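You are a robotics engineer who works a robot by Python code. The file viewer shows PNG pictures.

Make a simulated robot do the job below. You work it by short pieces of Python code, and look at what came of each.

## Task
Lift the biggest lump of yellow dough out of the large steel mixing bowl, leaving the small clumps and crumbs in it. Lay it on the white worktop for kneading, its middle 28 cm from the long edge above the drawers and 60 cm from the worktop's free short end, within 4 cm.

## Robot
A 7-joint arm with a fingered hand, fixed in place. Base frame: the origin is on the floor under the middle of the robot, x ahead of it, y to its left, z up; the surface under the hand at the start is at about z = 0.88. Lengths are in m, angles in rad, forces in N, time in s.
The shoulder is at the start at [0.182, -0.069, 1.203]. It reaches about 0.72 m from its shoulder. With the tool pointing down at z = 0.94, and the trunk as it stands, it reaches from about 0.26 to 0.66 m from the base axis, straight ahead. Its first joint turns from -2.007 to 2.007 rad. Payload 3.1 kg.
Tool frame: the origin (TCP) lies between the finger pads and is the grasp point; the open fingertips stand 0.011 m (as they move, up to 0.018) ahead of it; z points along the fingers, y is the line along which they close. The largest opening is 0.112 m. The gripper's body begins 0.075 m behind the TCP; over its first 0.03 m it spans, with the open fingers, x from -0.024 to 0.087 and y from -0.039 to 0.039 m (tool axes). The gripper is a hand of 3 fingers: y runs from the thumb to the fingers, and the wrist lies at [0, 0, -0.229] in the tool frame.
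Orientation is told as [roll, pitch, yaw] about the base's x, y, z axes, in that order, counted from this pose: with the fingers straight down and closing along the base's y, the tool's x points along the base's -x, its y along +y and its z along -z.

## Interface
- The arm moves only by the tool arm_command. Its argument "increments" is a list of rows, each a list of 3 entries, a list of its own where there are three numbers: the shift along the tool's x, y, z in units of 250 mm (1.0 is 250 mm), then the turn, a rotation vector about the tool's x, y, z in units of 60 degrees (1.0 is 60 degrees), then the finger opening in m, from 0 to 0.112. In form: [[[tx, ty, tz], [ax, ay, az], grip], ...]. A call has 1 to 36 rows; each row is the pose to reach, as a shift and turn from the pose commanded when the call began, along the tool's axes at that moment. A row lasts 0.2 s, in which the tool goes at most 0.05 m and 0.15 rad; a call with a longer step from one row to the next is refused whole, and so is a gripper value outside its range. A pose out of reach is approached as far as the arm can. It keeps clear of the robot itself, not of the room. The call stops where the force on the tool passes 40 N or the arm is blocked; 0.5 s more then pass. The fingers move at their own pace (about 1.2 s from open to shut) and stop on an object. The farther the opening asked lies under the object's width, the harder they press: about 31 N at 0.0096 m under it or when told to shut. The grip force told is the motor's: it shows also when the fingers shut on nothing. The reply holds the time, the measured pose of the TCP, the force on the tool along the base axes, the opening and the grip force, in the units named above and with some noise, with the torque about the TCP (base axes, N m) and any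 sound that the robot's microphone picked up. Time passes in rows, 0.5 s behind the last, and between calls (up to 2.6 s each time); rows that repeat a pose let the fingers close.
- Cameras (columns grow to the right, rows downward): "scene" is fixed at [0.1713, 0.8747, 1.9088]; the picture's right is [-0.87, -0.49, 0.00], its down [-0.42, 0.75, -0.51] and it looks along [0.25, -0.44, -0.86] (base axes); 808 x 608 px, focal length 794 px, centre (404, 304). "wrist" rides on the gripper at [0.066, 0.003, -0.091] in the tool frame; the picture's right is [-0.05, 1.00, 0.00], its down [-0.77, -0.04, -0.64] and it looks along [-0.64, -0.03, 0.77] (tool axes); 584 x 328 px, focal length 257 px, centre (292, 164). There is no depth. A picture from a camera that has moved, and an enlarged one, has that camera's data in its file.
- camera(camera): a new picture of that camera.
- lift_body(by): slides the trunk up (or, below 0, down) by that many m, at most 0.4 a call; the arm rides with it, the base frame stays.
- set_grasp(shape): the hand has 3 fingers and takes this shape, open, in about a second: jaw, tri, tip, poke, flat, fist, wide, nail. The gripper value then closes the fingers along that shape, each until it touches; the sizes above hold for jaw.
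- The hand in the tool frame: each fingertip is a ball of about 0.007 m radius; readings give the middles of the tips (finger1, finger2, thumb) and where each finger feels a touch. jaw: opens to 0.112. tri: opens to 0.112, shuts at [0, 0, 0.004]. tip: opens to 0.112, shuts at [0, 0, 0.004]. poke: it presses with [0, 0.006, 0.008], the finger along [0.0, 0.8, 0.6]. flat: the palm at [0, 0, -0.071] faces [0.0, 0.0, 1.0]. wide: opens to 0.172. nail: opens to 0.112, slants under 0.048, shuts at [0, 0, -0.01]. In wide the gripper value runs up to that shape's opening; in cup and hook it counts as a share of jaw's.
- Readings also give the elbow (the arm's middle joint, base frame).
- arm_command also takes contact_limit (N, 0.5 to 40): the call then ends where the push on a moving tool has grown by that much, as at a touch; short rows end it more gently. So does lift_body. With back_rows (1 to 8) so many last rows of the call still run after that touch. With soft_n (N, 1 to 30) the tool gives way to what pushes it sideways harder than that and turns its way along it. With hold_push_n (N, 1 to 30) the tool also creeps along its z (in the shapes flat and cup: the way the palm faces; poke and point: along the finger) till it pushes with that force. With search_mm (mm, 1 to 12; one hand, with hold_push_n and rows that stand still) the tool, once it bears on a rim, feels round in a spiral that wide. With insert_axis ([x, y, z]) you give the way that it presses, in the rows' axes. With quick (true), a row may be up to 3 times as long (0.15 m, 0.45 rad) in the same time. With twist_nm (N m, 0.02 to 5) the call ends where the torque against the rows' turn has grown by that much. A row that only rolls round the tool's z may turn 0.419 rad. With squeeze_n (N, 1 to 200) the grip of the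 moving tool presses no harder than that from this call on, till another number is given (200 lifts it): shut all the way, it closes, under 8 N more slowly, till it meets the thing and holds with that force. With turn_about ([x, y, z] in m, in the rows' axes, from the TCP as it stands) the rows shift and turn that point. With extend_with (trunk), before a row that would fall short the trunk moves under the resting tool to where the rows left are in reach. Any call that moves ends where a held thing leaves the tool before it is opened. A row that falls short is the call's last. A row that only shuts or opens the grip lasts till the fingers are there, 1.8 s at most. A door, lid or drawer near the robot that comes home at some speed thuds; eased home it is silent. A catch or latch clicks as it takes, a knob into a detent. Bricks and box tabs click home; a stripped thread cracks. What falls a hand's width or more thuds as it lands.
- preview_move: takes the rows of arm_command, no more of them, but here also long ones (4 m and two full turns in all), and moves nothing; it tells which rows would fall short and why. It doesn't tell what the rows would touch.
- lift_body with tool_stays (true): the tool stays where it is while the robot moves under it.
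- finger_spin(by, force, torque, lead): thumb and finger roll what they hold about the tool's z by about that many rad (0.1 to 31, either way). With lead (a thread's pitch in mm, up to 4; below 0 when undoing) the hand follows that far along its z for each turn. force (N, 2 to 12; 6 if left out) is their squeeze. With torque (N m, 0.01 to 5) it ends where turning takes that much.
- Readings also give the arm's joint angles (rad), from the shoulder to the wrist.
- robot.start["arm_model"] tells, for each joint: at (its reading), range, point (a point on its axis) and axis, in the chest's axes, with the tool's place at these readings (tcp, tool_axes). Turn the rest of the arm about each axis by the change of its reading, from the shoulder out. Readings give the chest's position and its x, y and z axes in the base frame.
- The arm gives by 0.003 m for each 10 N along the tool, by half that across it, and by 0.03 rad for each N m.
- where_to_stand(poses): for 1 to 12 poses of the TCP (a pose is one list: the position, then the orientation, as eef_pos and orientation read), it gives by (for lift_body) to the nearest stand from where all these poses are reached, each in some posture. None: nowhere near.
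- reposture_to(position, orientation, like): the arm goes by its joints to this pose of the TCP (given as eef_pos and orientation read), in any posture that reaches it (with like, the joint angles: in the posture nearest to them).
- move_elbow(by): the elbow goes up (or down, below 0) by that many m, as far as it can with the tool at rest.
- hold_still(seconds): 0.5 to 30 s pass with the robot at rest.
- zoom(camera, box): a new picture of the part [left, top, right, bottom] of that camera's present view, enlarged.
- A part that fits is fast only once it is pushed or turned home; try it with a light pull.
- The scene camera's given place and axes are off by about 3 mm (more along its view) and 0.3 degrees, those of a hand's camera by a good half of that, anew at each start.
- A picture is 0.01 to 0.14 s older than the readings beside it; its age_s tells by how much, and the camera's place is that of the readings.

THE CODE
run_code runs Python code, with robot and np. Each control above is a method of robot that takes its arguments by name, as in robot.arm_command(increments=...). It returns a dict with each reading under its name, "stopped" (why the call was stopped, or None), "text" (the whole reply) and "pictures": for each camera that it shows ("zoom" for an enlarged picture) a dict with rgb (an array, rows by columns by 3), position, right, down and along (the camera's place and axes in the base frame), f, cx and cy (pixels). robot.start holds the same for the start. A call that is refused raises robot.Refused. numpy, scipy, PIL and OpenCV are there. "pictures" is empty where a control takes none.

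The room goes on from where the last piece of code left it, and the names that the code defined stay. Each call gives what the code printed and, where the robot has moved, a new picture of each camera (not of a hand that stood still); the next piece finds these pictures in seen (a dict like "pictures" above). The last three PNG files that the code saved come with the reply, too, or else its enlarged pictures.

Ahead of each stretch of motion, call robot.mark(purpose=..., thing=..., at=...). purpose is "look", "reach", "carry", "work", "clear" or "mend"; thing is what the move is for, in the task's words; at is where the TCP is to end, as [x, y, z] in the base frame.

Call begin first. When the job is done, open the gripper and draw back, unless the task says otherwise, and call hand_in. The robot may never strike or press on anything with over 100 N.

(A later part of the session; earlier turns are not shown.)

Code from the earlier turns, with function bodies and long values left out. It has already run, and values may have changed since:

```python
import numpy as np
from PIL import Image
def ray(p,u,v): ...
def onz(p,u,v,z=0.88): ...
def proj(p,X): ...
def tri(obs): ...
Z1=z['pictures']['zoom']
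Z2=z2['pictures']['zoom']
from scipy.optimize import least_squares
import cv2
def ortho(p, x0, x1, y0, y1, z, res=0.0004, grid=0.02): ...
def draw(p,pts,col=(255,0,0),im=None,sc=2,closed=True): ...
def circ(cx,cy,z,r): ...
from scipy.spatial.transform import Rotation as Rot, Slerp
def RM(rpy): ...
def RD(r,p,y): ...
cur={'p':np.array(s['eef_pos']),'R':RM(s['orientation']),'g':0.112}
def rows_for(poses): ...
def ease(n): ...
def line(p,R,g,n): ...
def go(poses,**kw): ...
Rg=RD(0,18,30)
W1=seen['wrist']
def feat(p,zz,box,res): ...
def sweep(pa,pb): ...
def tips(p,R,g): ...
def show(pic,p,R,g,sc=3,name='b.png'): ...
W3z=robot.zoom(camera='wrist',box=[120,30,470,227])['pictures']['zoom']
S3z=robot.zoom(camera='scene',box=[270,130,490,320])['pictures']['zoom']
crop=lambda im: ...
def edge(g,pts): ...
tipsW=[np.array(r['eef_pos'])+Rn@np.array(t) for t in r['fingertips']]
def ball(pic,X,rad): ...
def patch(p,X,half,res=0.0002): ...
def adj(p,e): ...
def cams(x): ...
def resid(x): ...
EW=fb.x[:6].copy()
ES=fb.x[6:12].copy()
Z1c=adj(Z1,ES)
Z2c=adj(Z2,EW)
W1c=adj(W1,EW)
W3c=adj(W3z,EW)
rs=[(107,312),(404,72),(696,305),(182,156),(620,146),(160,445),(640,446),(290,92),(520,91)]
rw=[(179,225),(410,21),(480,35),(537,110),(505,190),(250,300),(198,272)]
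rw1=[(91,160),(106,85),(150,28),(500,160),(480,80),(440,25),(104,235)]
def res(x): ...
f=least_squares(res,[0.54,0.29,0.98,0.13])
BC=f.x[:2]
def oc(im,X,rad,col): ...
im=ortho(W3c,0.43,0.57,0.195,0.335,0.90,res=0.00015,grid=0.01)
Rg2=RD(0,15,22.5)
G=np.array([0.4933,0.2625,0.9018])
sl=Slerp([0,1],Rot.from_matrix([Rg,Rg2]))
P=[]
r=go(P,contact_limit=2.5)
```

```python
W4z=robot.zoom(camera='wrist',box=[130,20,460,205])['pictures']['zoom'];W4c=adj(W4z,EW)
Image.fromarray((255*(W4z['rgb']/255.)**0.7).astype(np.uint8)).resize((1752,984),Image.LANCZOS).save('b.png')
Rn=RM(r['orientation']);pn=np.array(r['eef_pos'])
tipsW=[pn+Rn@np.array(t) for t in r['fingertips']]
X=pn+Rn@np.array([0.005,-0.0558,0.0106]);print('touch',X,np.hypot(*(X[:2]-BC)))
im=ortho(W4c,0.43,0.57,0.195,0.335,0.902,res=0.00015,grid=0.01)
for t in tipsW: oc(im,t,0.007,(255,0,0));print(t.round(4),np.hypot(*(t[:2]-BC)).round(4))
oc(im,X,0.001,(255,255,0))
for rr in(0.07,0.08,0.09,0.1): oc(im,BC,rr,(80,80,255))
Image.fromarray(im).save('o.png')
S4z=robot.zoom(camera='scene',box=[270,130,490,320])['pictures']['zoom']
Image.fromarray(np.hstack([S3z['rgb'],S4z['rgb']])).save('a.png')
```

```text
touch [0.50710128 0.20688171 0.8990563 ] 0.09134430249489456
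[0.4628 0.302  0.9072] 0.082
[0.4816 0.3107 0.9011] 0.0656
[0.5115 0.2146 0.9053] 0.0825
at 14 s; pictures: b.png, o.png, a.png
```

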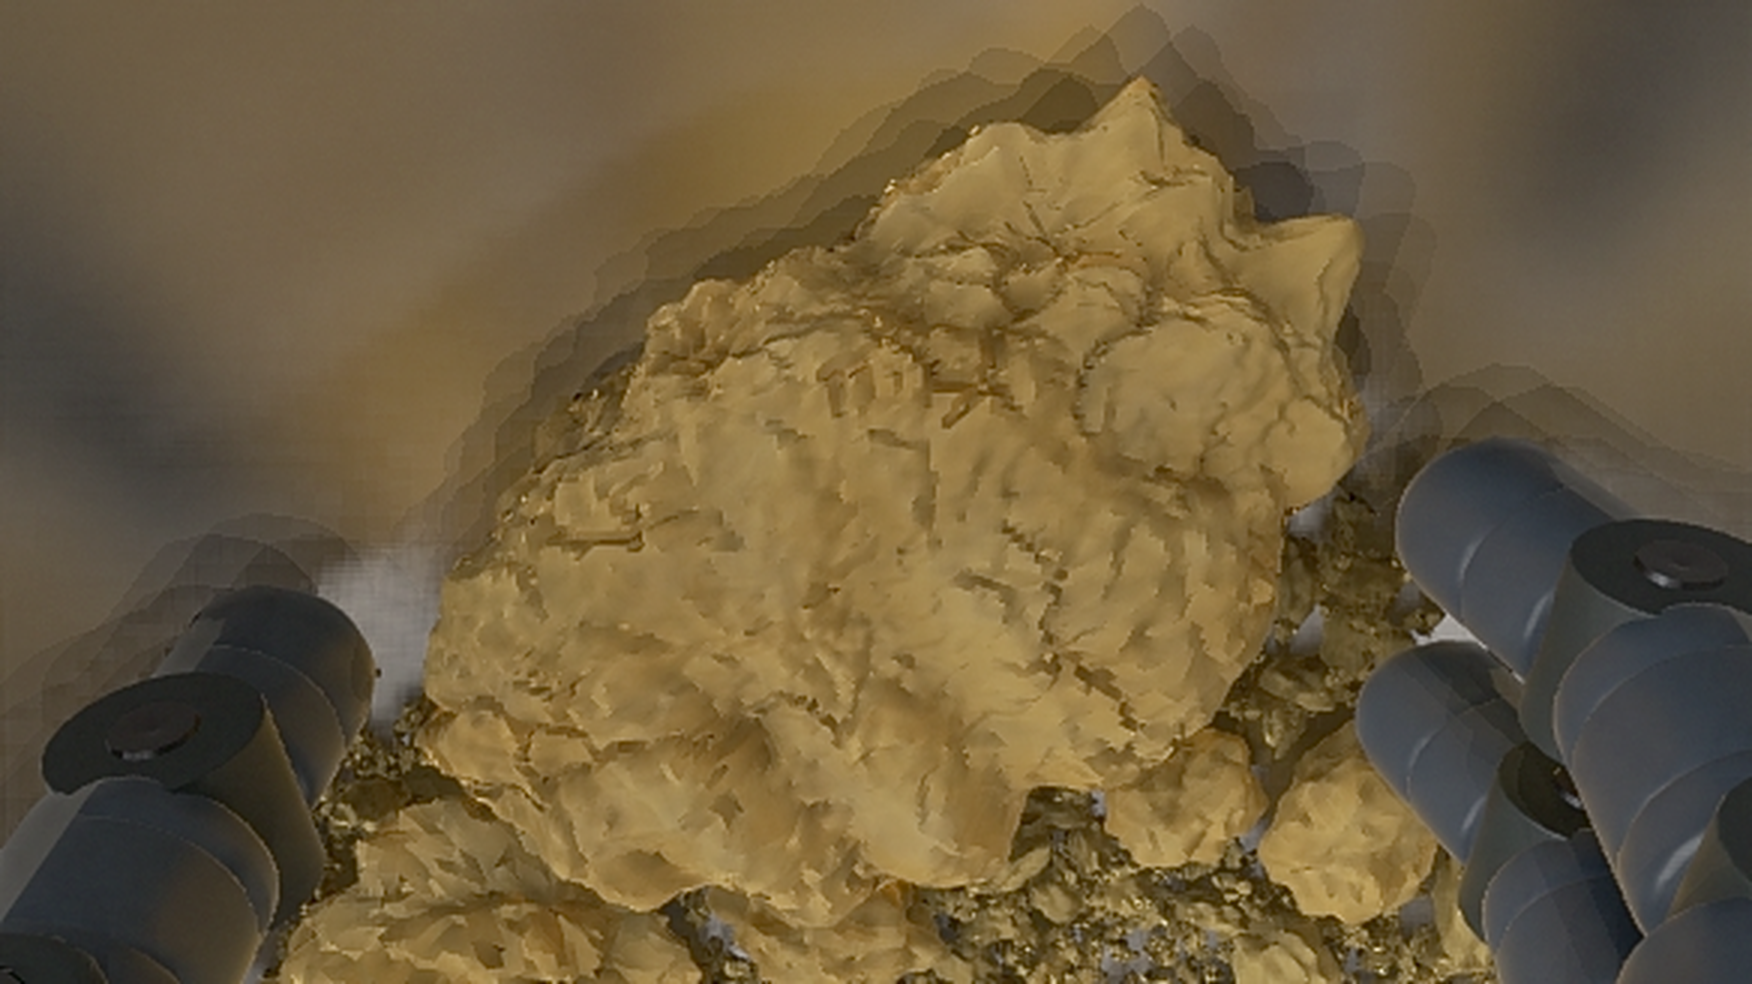

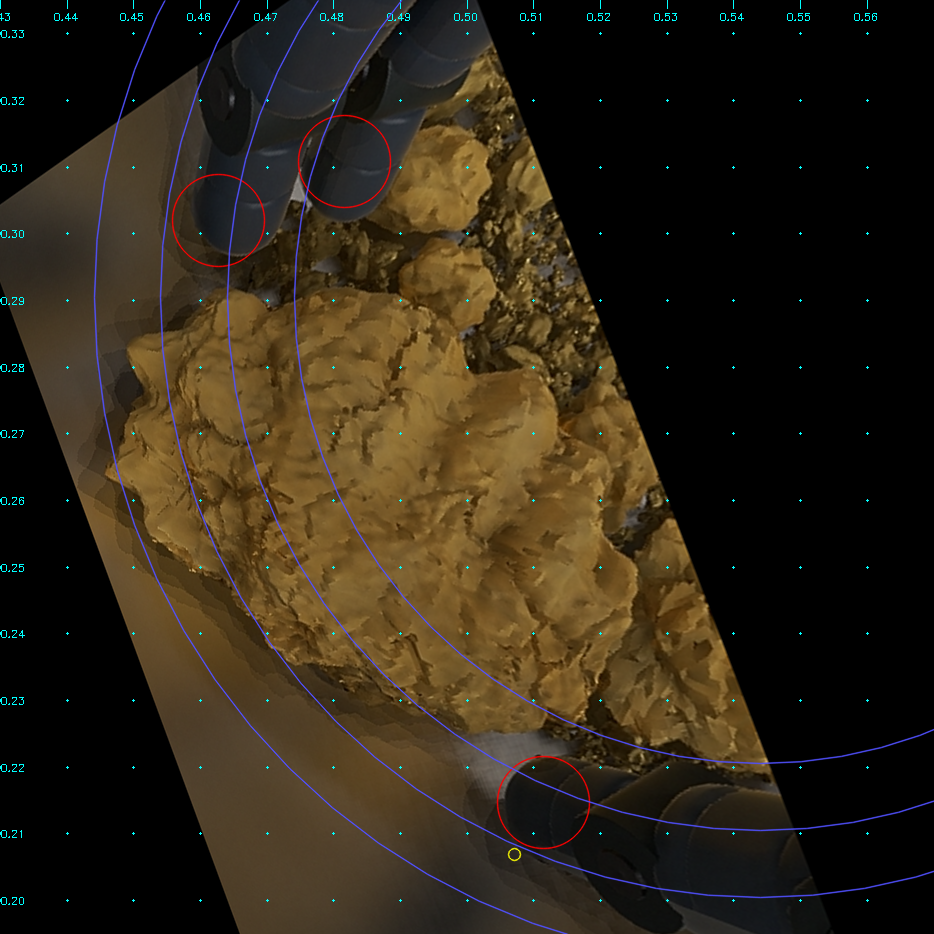

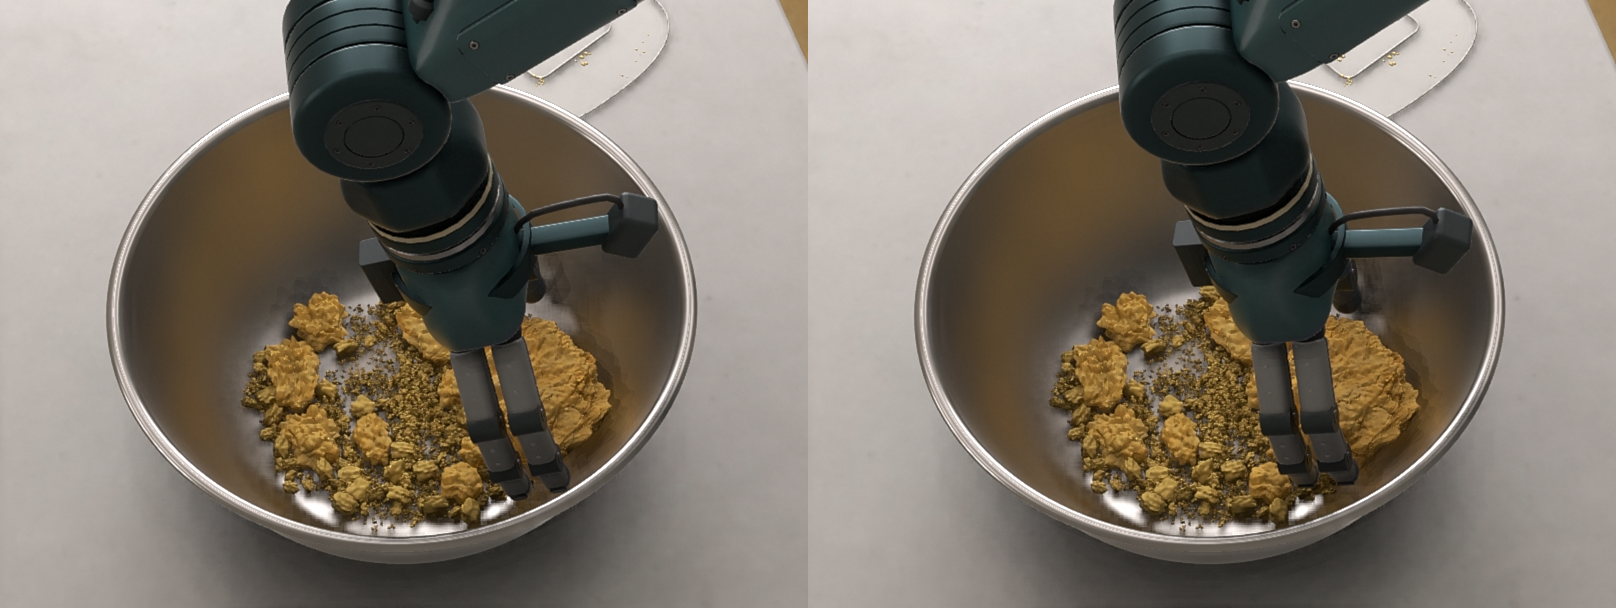

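```python
cur['p']=np.array([0.4933,0.2625,0.9075]);cur['R']=Rg2
G=np.array([0.4943,0.2632,0.9032])
P=[([0.4940,0.2631,0.9063],Rg2,0.078),([G[0],G[1],0.9045],Rg2,0.074),(G,Rg2,0.070),(G,Rg2,0.0),(G,Rg2,0.0)]
robot.mark(purpose='reach',thing='biggest lump of yellow dough',at=G.tolist())
r=go(P,squeeze_n=8,contact_limit=5)
```

```text
clock: 15.8
eef_pos: [0.4925, 0.2617, 0.9032]
orientation: [-0.003, 0.267, 0.397]
ft_force: [0.1, 1.3, 1.5]
mean force: [-0.15, 0.28, 0.41]
ft_torque: [0.01, -0.01, 0.0]
grip_width: 0.0447
grip_force: 0.1
shape: jaw
fingertips: [[0.0103, 0.0301, 0.0057], [-0.0099, 0.0245, 0.0051], [-0.0005, -0.0336, 0.0044]]
joint angles: [-0.15, -0.494, 1.351, 0.895, 0.068, 1.152, -1.36]
elbow: [0.3863, 0.1658, 1.2407]
joints allow a turn about the tool's z of: [4.538, -1.571]
trunk travel left (down, up): [-0.8, 0.19]
chest position: [0.0023, 0.0027, 1.2222]
chest axes: [[1.0, 0.0, -0.0019], [0.0, 1.0, -0.0025], [0.0019, 0.0025, 1.0]]
at 16 s; pictures: scene, wrist
```

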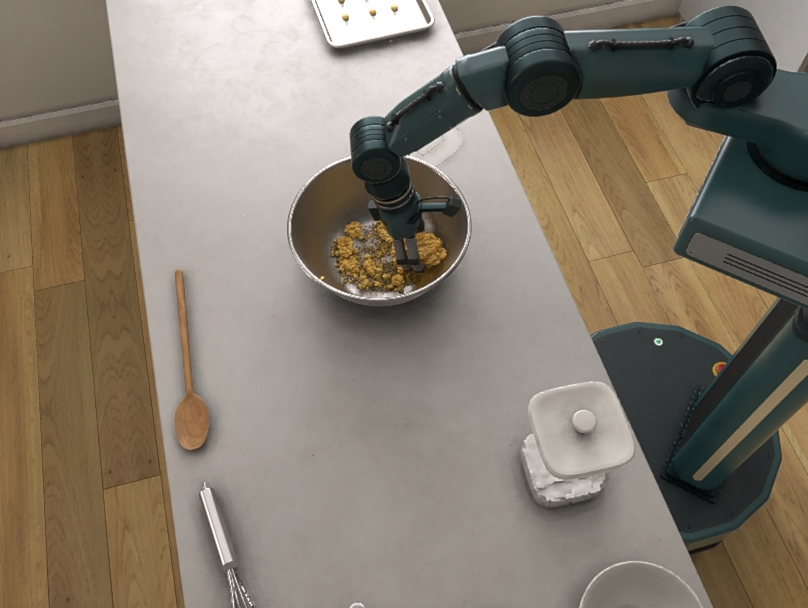

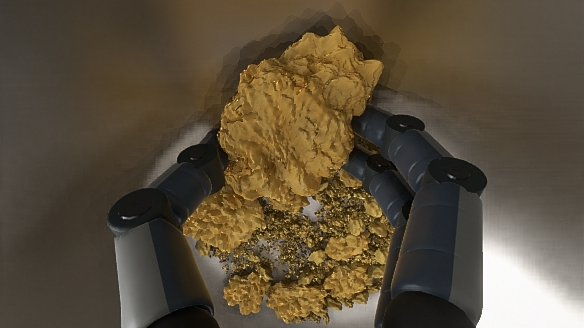

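```python
pv=robot.preview_move(increments=[[[0,0,0],[0,0,0],0.045]])
print(pv['text'])
k=[k for k in pv if 'fingertips' in k]
T=np.array(pv[k[0]]);yv=Rg2[:,1]
w=((T[0]+T[1])/2-T[2])@yv-0.015
print('opening now',w)
if w>0.012:
    r=go([(cur['p'],cur['R'],float(np.clip(w-0.004,0.0,0.05)))])
```

```text
every row is in reach
fingertips at the last pose, as now bent (base frame): [[0.481, 0.264, 0.9], [0.501, 0.267, 0.896], [0.506, 0.23, 0.9]]
opening now 0.023537974889627028
clock: 19.3
eef_pos: [0.4926, 0.2616, 0.9033]
orientation: [-0.003, 0.267, 0.397]
ft_force: [-0.5, 0.8, 1.6]
mean force: [0.38, 1.71, 1.03]
ft_torque: [-0.03, 0.0, 0.0]
grip_width: 0.0188
grip_force: 2.2
shape: jaw
fingertips: [[0.0111, 0.0029, 0.0045], [-0.0102, -0.0015, 0.004], [-0.0004, -0.0318, 0.0033]]
joint angles: [-0.15, -0.492, 1.351, 0.895, 0.068, 1.152, -1.36]
elbow: [0.3863, 0.1658, 1.2407]
joints allow a turn about the tool's z of: [4.538, -1.571]
trunk travel left (down, up): [-0.8, 0.19]
chest position: [0.0023, 0.0028, 1.2222]
chest axes: [[1.0, 0.0, -0.0019], [0.0, 1.0, -0.0026], [0.0019, 0.0026, 1.0]]
at 19 s; pictures: scene, wrist
```

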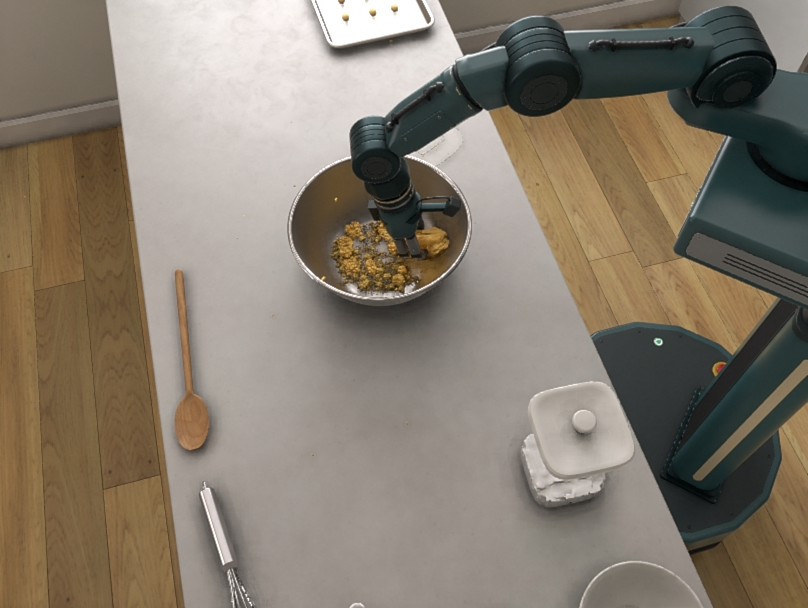

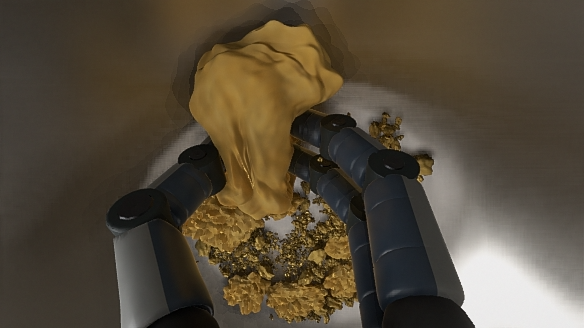

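```python
W5z=robot.zoom(camera='wrist',box=[100,0,500,260])['pictures']['zoom']
Image.fromarray((255*(W5z['rgb']/255.)**0.7).astype(np.uint8)).resize((1752,984),Image.LANCZOS).save('b.png')
S5z=robot.zoom(camera='scene',box=[300,170,470,310])['pictures']['zoom']
Image.fromarray(S5z['rgb']).resize((1616,1216),Image.LANCZOS).save('a.png')
S5=robot.camera(camera='scene')['pictures']['scene']
Image.fromarray(S5['rgb']).resize((1616,1216),Image.LANCZOS).save('s.png')
print(robot.preview_move(increments=[[[0,0,0],[0,0,0],0.02]])['text'])
```

```text
every row is in reach
fingertips at the last pose, as now bent (base frame): [[0.482, 0.26, 0.901], [0.501, 0.265, 0.896], [0.506, 0.231, 0.901]]
at 26 s; pictures: scene, wrist, b.png, a.png, s.png
```

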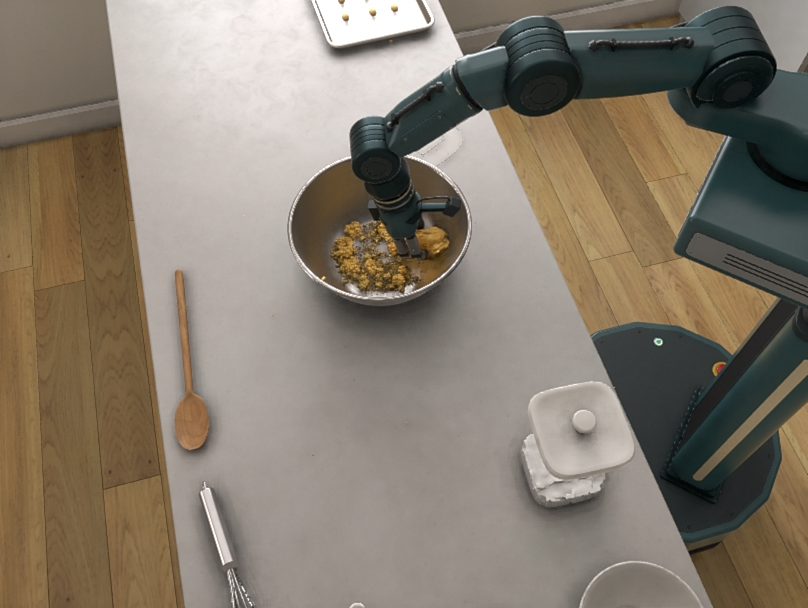

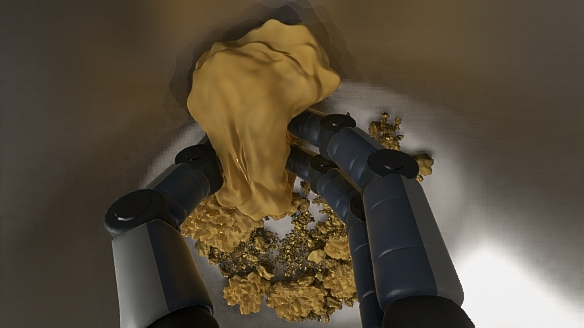

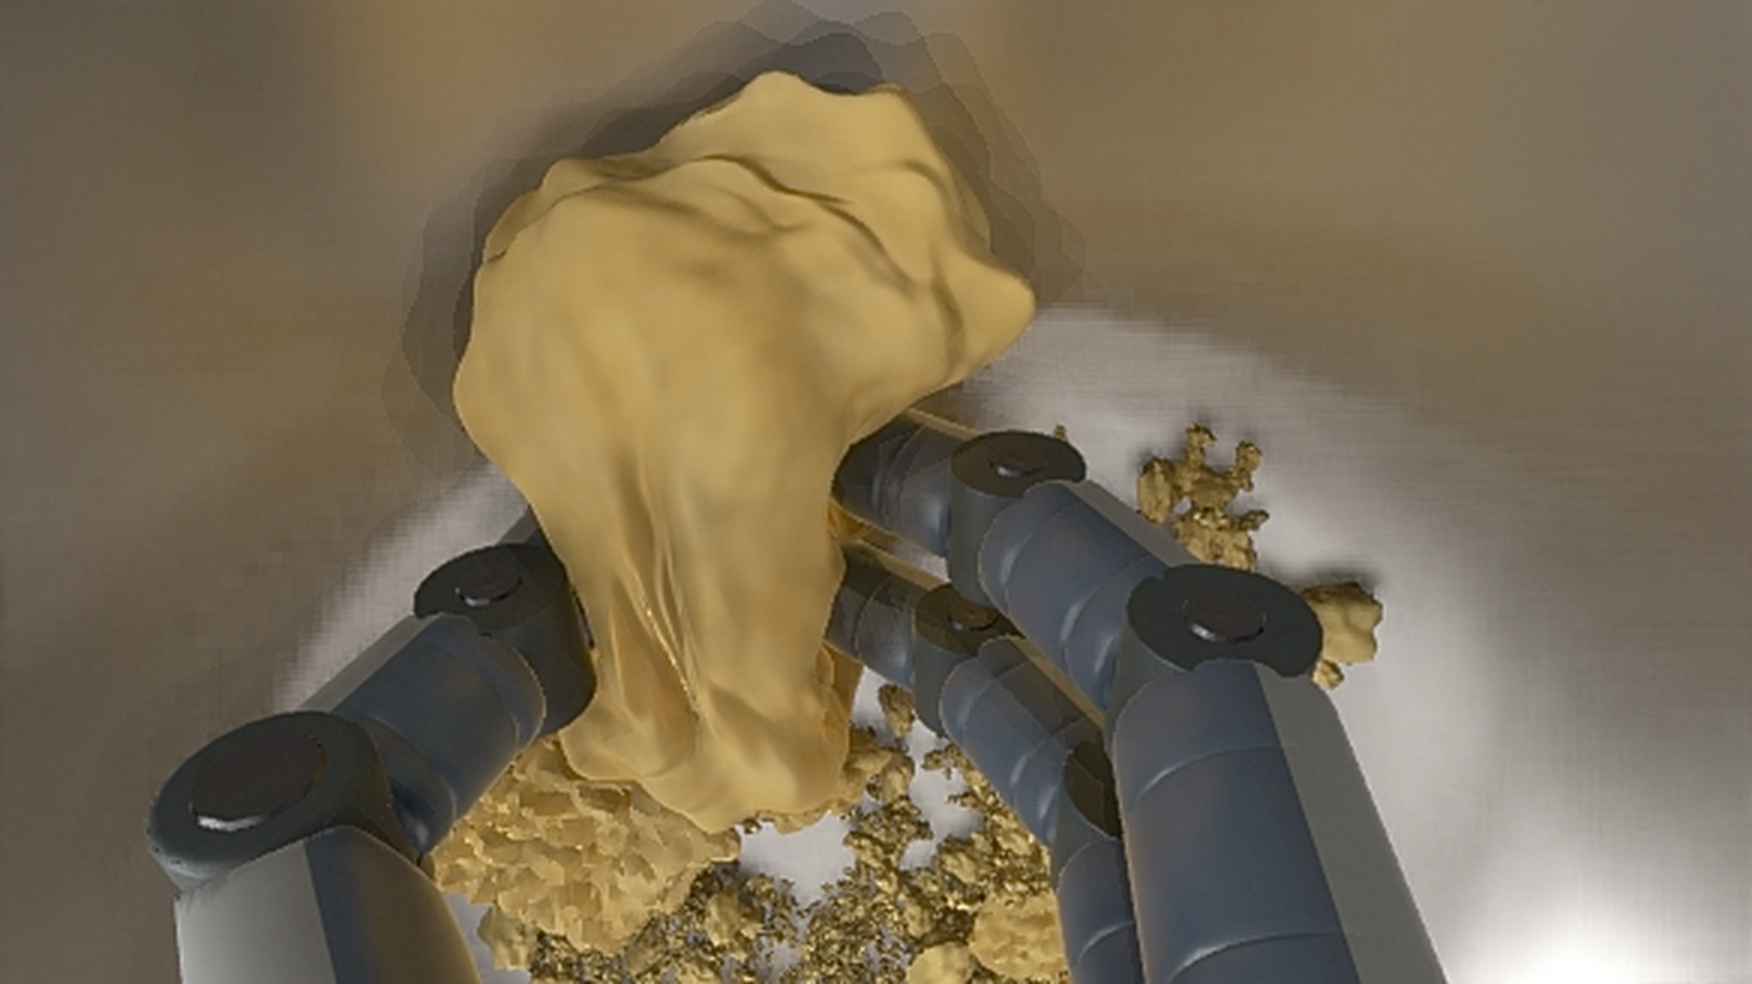

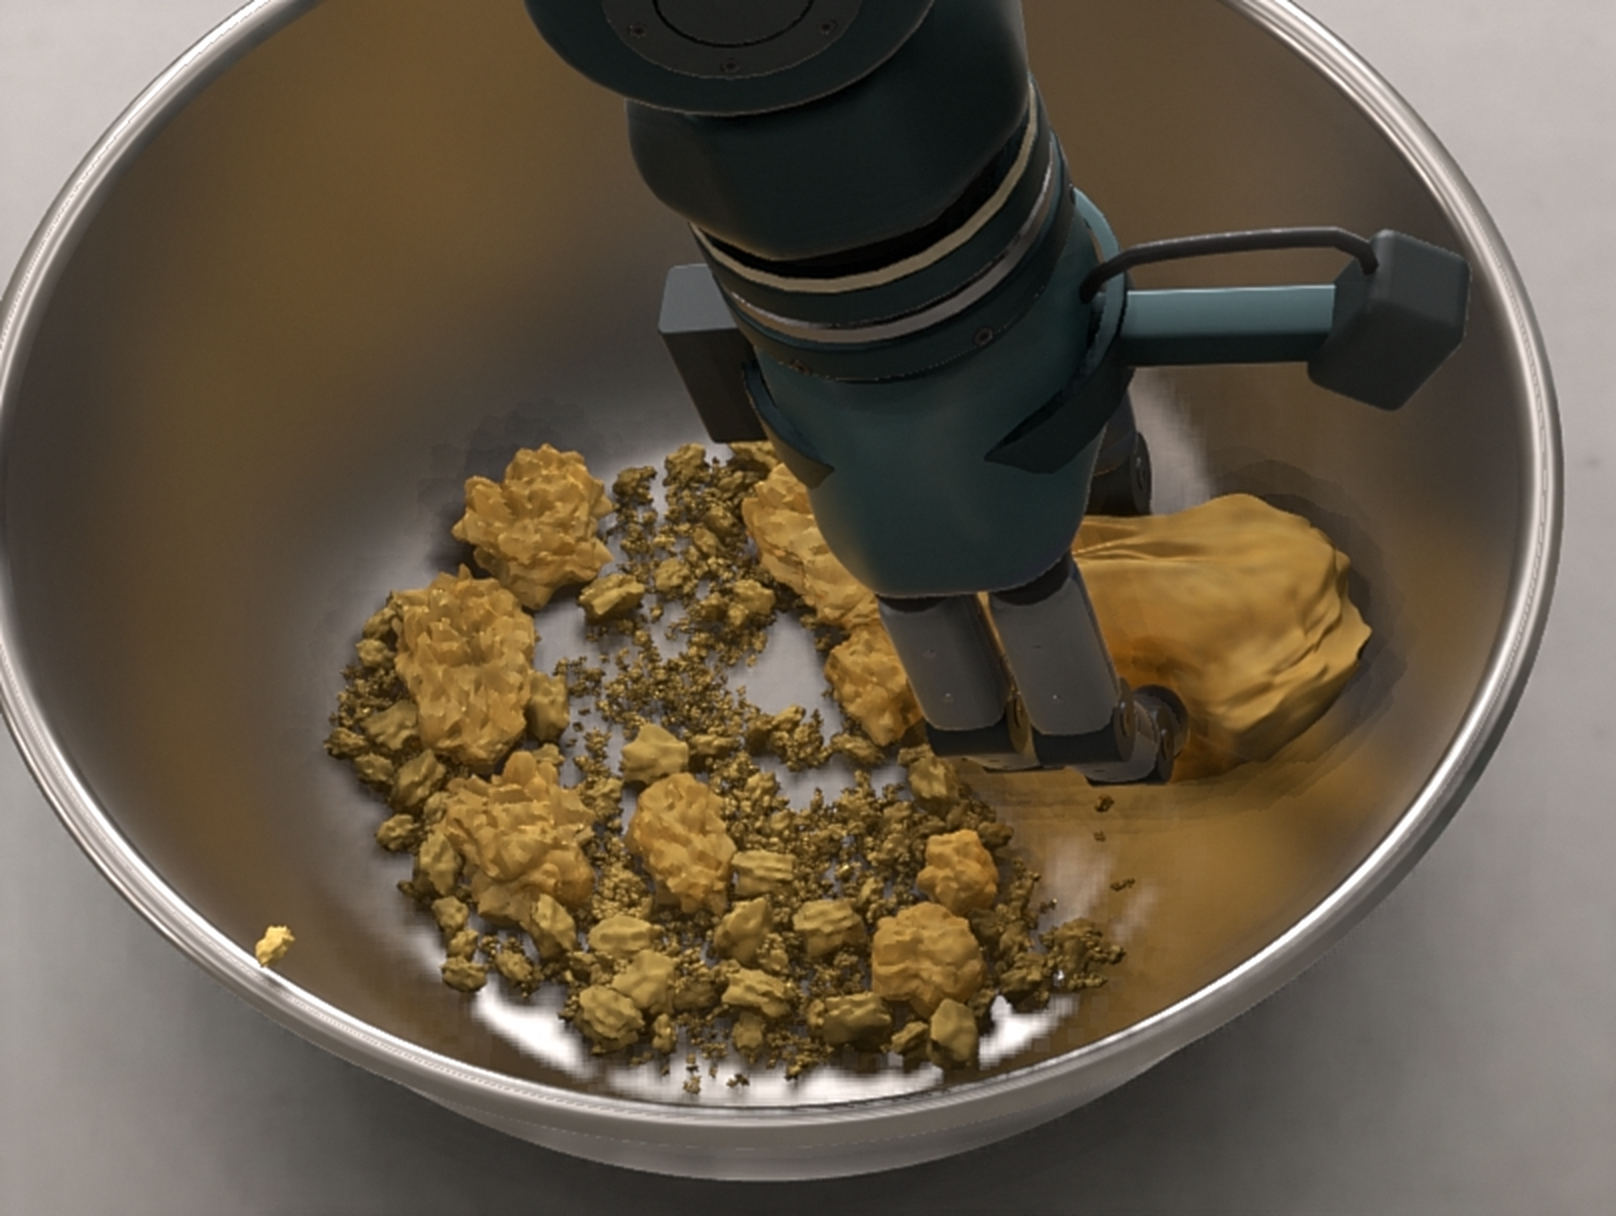

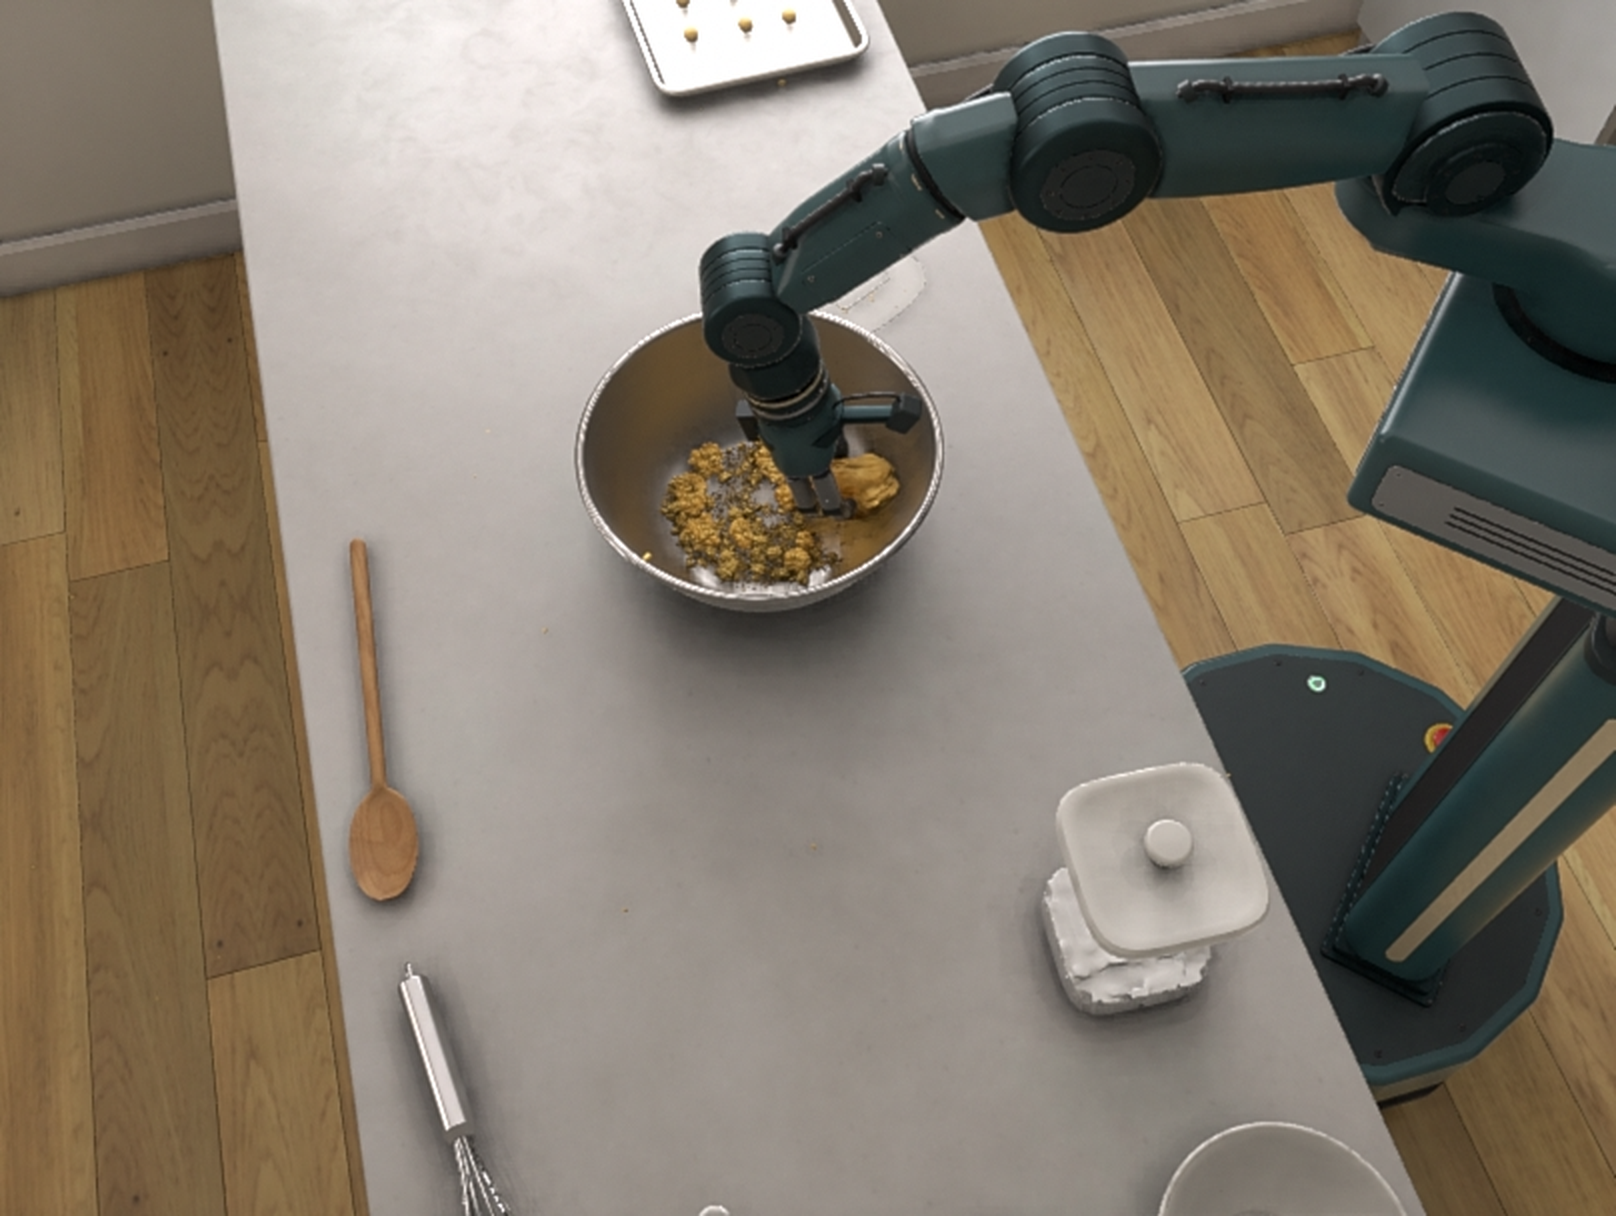

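```python
L1=np.array([0.503,0.270,0.958])
robot.mark(purpose='carry',thing='biggest lump of yellow dough',at=L1.tolist())
p0=cur['p'].copy()
P=[]
for e in [0.06,0.16,0.3,0.46,0.63,0.79,0.92,1.0]:
    p=p0+(L1-p0)*np.array([e*e,e*e,e]);P.append((p,Rg2,cur['g']))
r=go(P)
```

```text
clock: 27.8
eef_pos: [0.5032, 0.2688, 0.958]
orientation: [-0.003, 0.267, 0.397]
ft_force: [0.1, -0.2, -0.7]
ft_torque: [-0.02, 0.0, -0.02]
grip_width: 0.0193
grip_force: 1.1
shape: jaw
fingertips: [[0.0096, 0.0028, 0.0051], [-0.0097, -0.0013, 0.0045], [-0.0002, -0.0337, 0.0027]]
joint angles: [-0.169, -0.471, 1.232, 0.881, 0.065, 1.285, -1.353]
elbow: [0.385, 0.1633, 1.2716]
joints allow a turn about the tool's z of: [4.538, -1.571]
trunk travel left (down, up): [-0.8, 0.19]
chest position: [0.0025, 0.0027, 1.2222]
chest axes: [[1.0, 0.0, -0.0021], [0.0, 1.0, -0.0025], [0.0021, 0.0025, 1.0]]
at 28 s; pictures: scene, wrist
```

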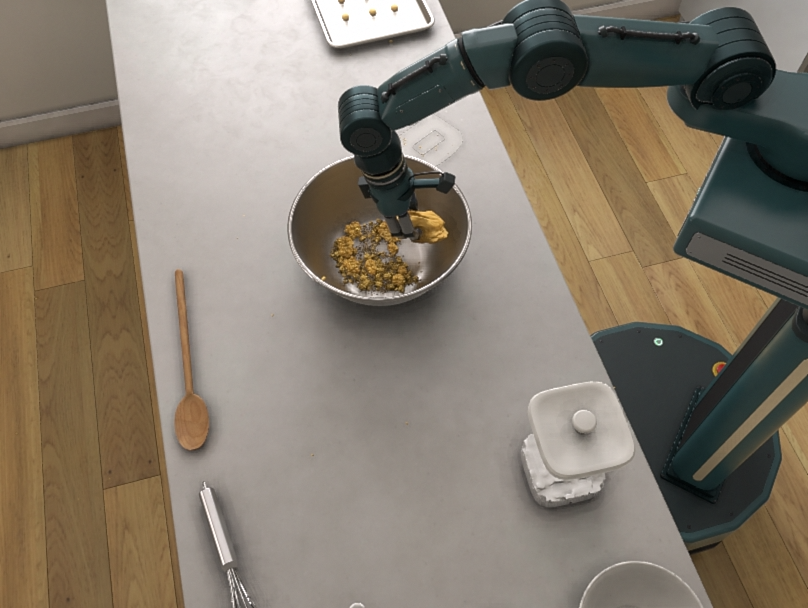

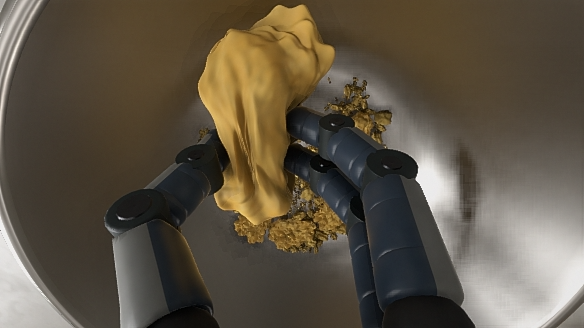

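```python
Bz=np.array([cur['p'],[0.512,0.275,1.085],[0.49,0.35,1.08],[0.385,0.475,1.05]])
Rl=RD(0,-4,115)
u=np.linspace(0,1,400)[:,None]
cv=(1-u)**3*Bz[0]+3*u*(1-u)**2*Bz[1]+3*u*u*(1-u)*Bz[2]+u**3*Bz[3]
sarc=np.r_[0,np.cumsum(np.linalg.norm(np.diff(cv,axis=0),axis=1))];sarc/=sarc[-1]
P=[]
for e in ease(16):
    p=np.array([np.interp(e,sarc,cv[:,k]) for k in range(3)])
    P.append((p,RD(0,15-19*e**2,22.5+92.5*e),cur['g']))
pv=robot.preview_move(increments=rows_for(P));print(pv['text'])
print([(round(float(np.hypot(*(p[:2]-BC))),3),round(float(p[2]),3)) for p,_,_ in P])
if 'every row is in reach' in pv['text']:
    robot.mark(purpose='carry',thing='biggest lump of yellow dough',at=Bz[3].tolist())
    r=go(P)
```

```text
every row is in reach
fingertips at the last pose, as now bent (base frame): [[0.385, 0.464, 1.044], [0.38, 0.483, 1.046], [0.414, 0.488, 1.047]]
[(0.045, 0.967), (0.044, 0.98), (0.042, 0.997), (0.041, 1.016), (0.042, 1.036), (0.05, 1.052), (0.068, 1.063), (0.091, 1.067), (0.115, 1.068), (0.14, 1.066), (0.164, 1.063), (0.185, 1.06), (0.205, 1.057), (0.222, 1.054), (0.235, 1.052), (0.244, 1.05)]
clock: 31.9
eef_pos: [0.3852, 0.4751, 1.0512]
orientation: [-0.004, -0.071, 2.007]
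ft_force: [0.7, -0.8, -1.4]
ft_torque: [-0.01, 0.03, -0.01]
grip_width: 0.0193
grip_force: 0.1
shape: jaw
fingertips: [[0.0102, 0.002, 0.0039], [-0.0097, -0.0013, 0.0045], [0.0, -0.0332, 0.0038]]
joint angles: [-0.356, -0.763, 1.077, 0.735, 0.056, 1.281, -2.473]
elbow: [0.2909, 0.2479, 1.3027]
joints allow a turn about the tool's z of: [5.585, -0.524]
trunk travel left (down, up): [-0.8, 0.19]
chest position: [0.0019, 0.0049, 1.2194]
chest axes: [[1.0, 0.0, -0.0013], [0.0, 1.0, -0.0033], [0.0013, 0.0033, 1.0]]
at 32 s; pictures: scene, wrist
```

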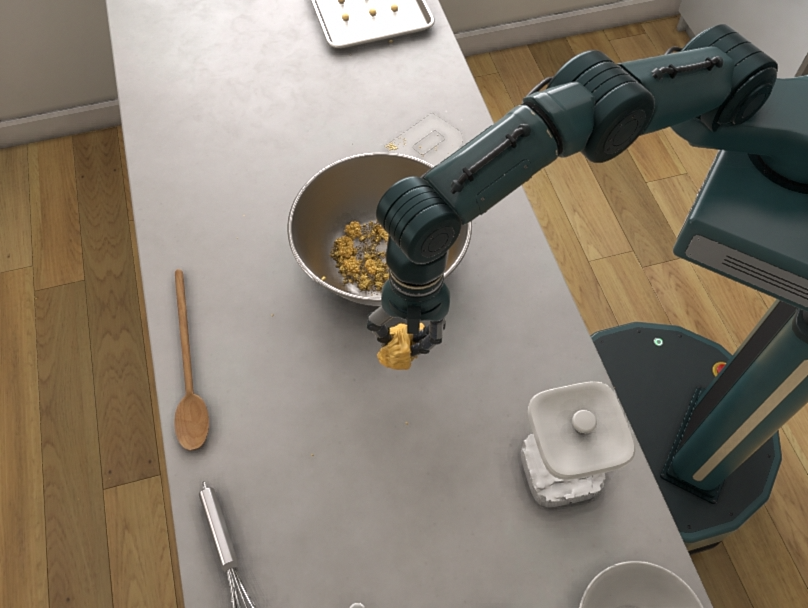

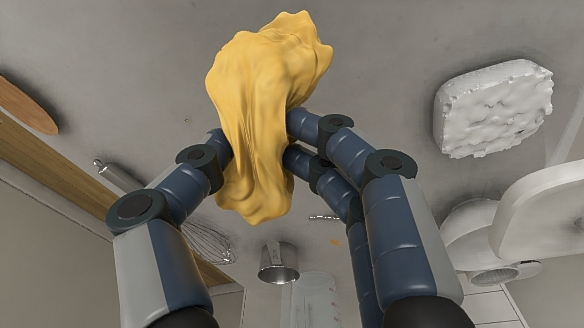

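```python
W6=seen['wrist'];S6=seen['scene']
W6z=robot.zoom(camera='wrist',box=[190,228,370,328])['pictures']['zoom']
Image.fromarray(W6z['rgb']).resize((1752,984),Image.LANCZOS).save('b.png')
Image.fromarray(W6['rgb']).resize((1752,984),Image.LANCZOS).save('w.png')
W6c=adj(W6,EW)
Image.fromarray(ortho(W6c,-0.4,0.8,0.3,1.5,0.88,res=0.0012,grid=0.1)).save('o.png')
```

```text
at 32 s; pictures: b.png, w.png, o.png
```

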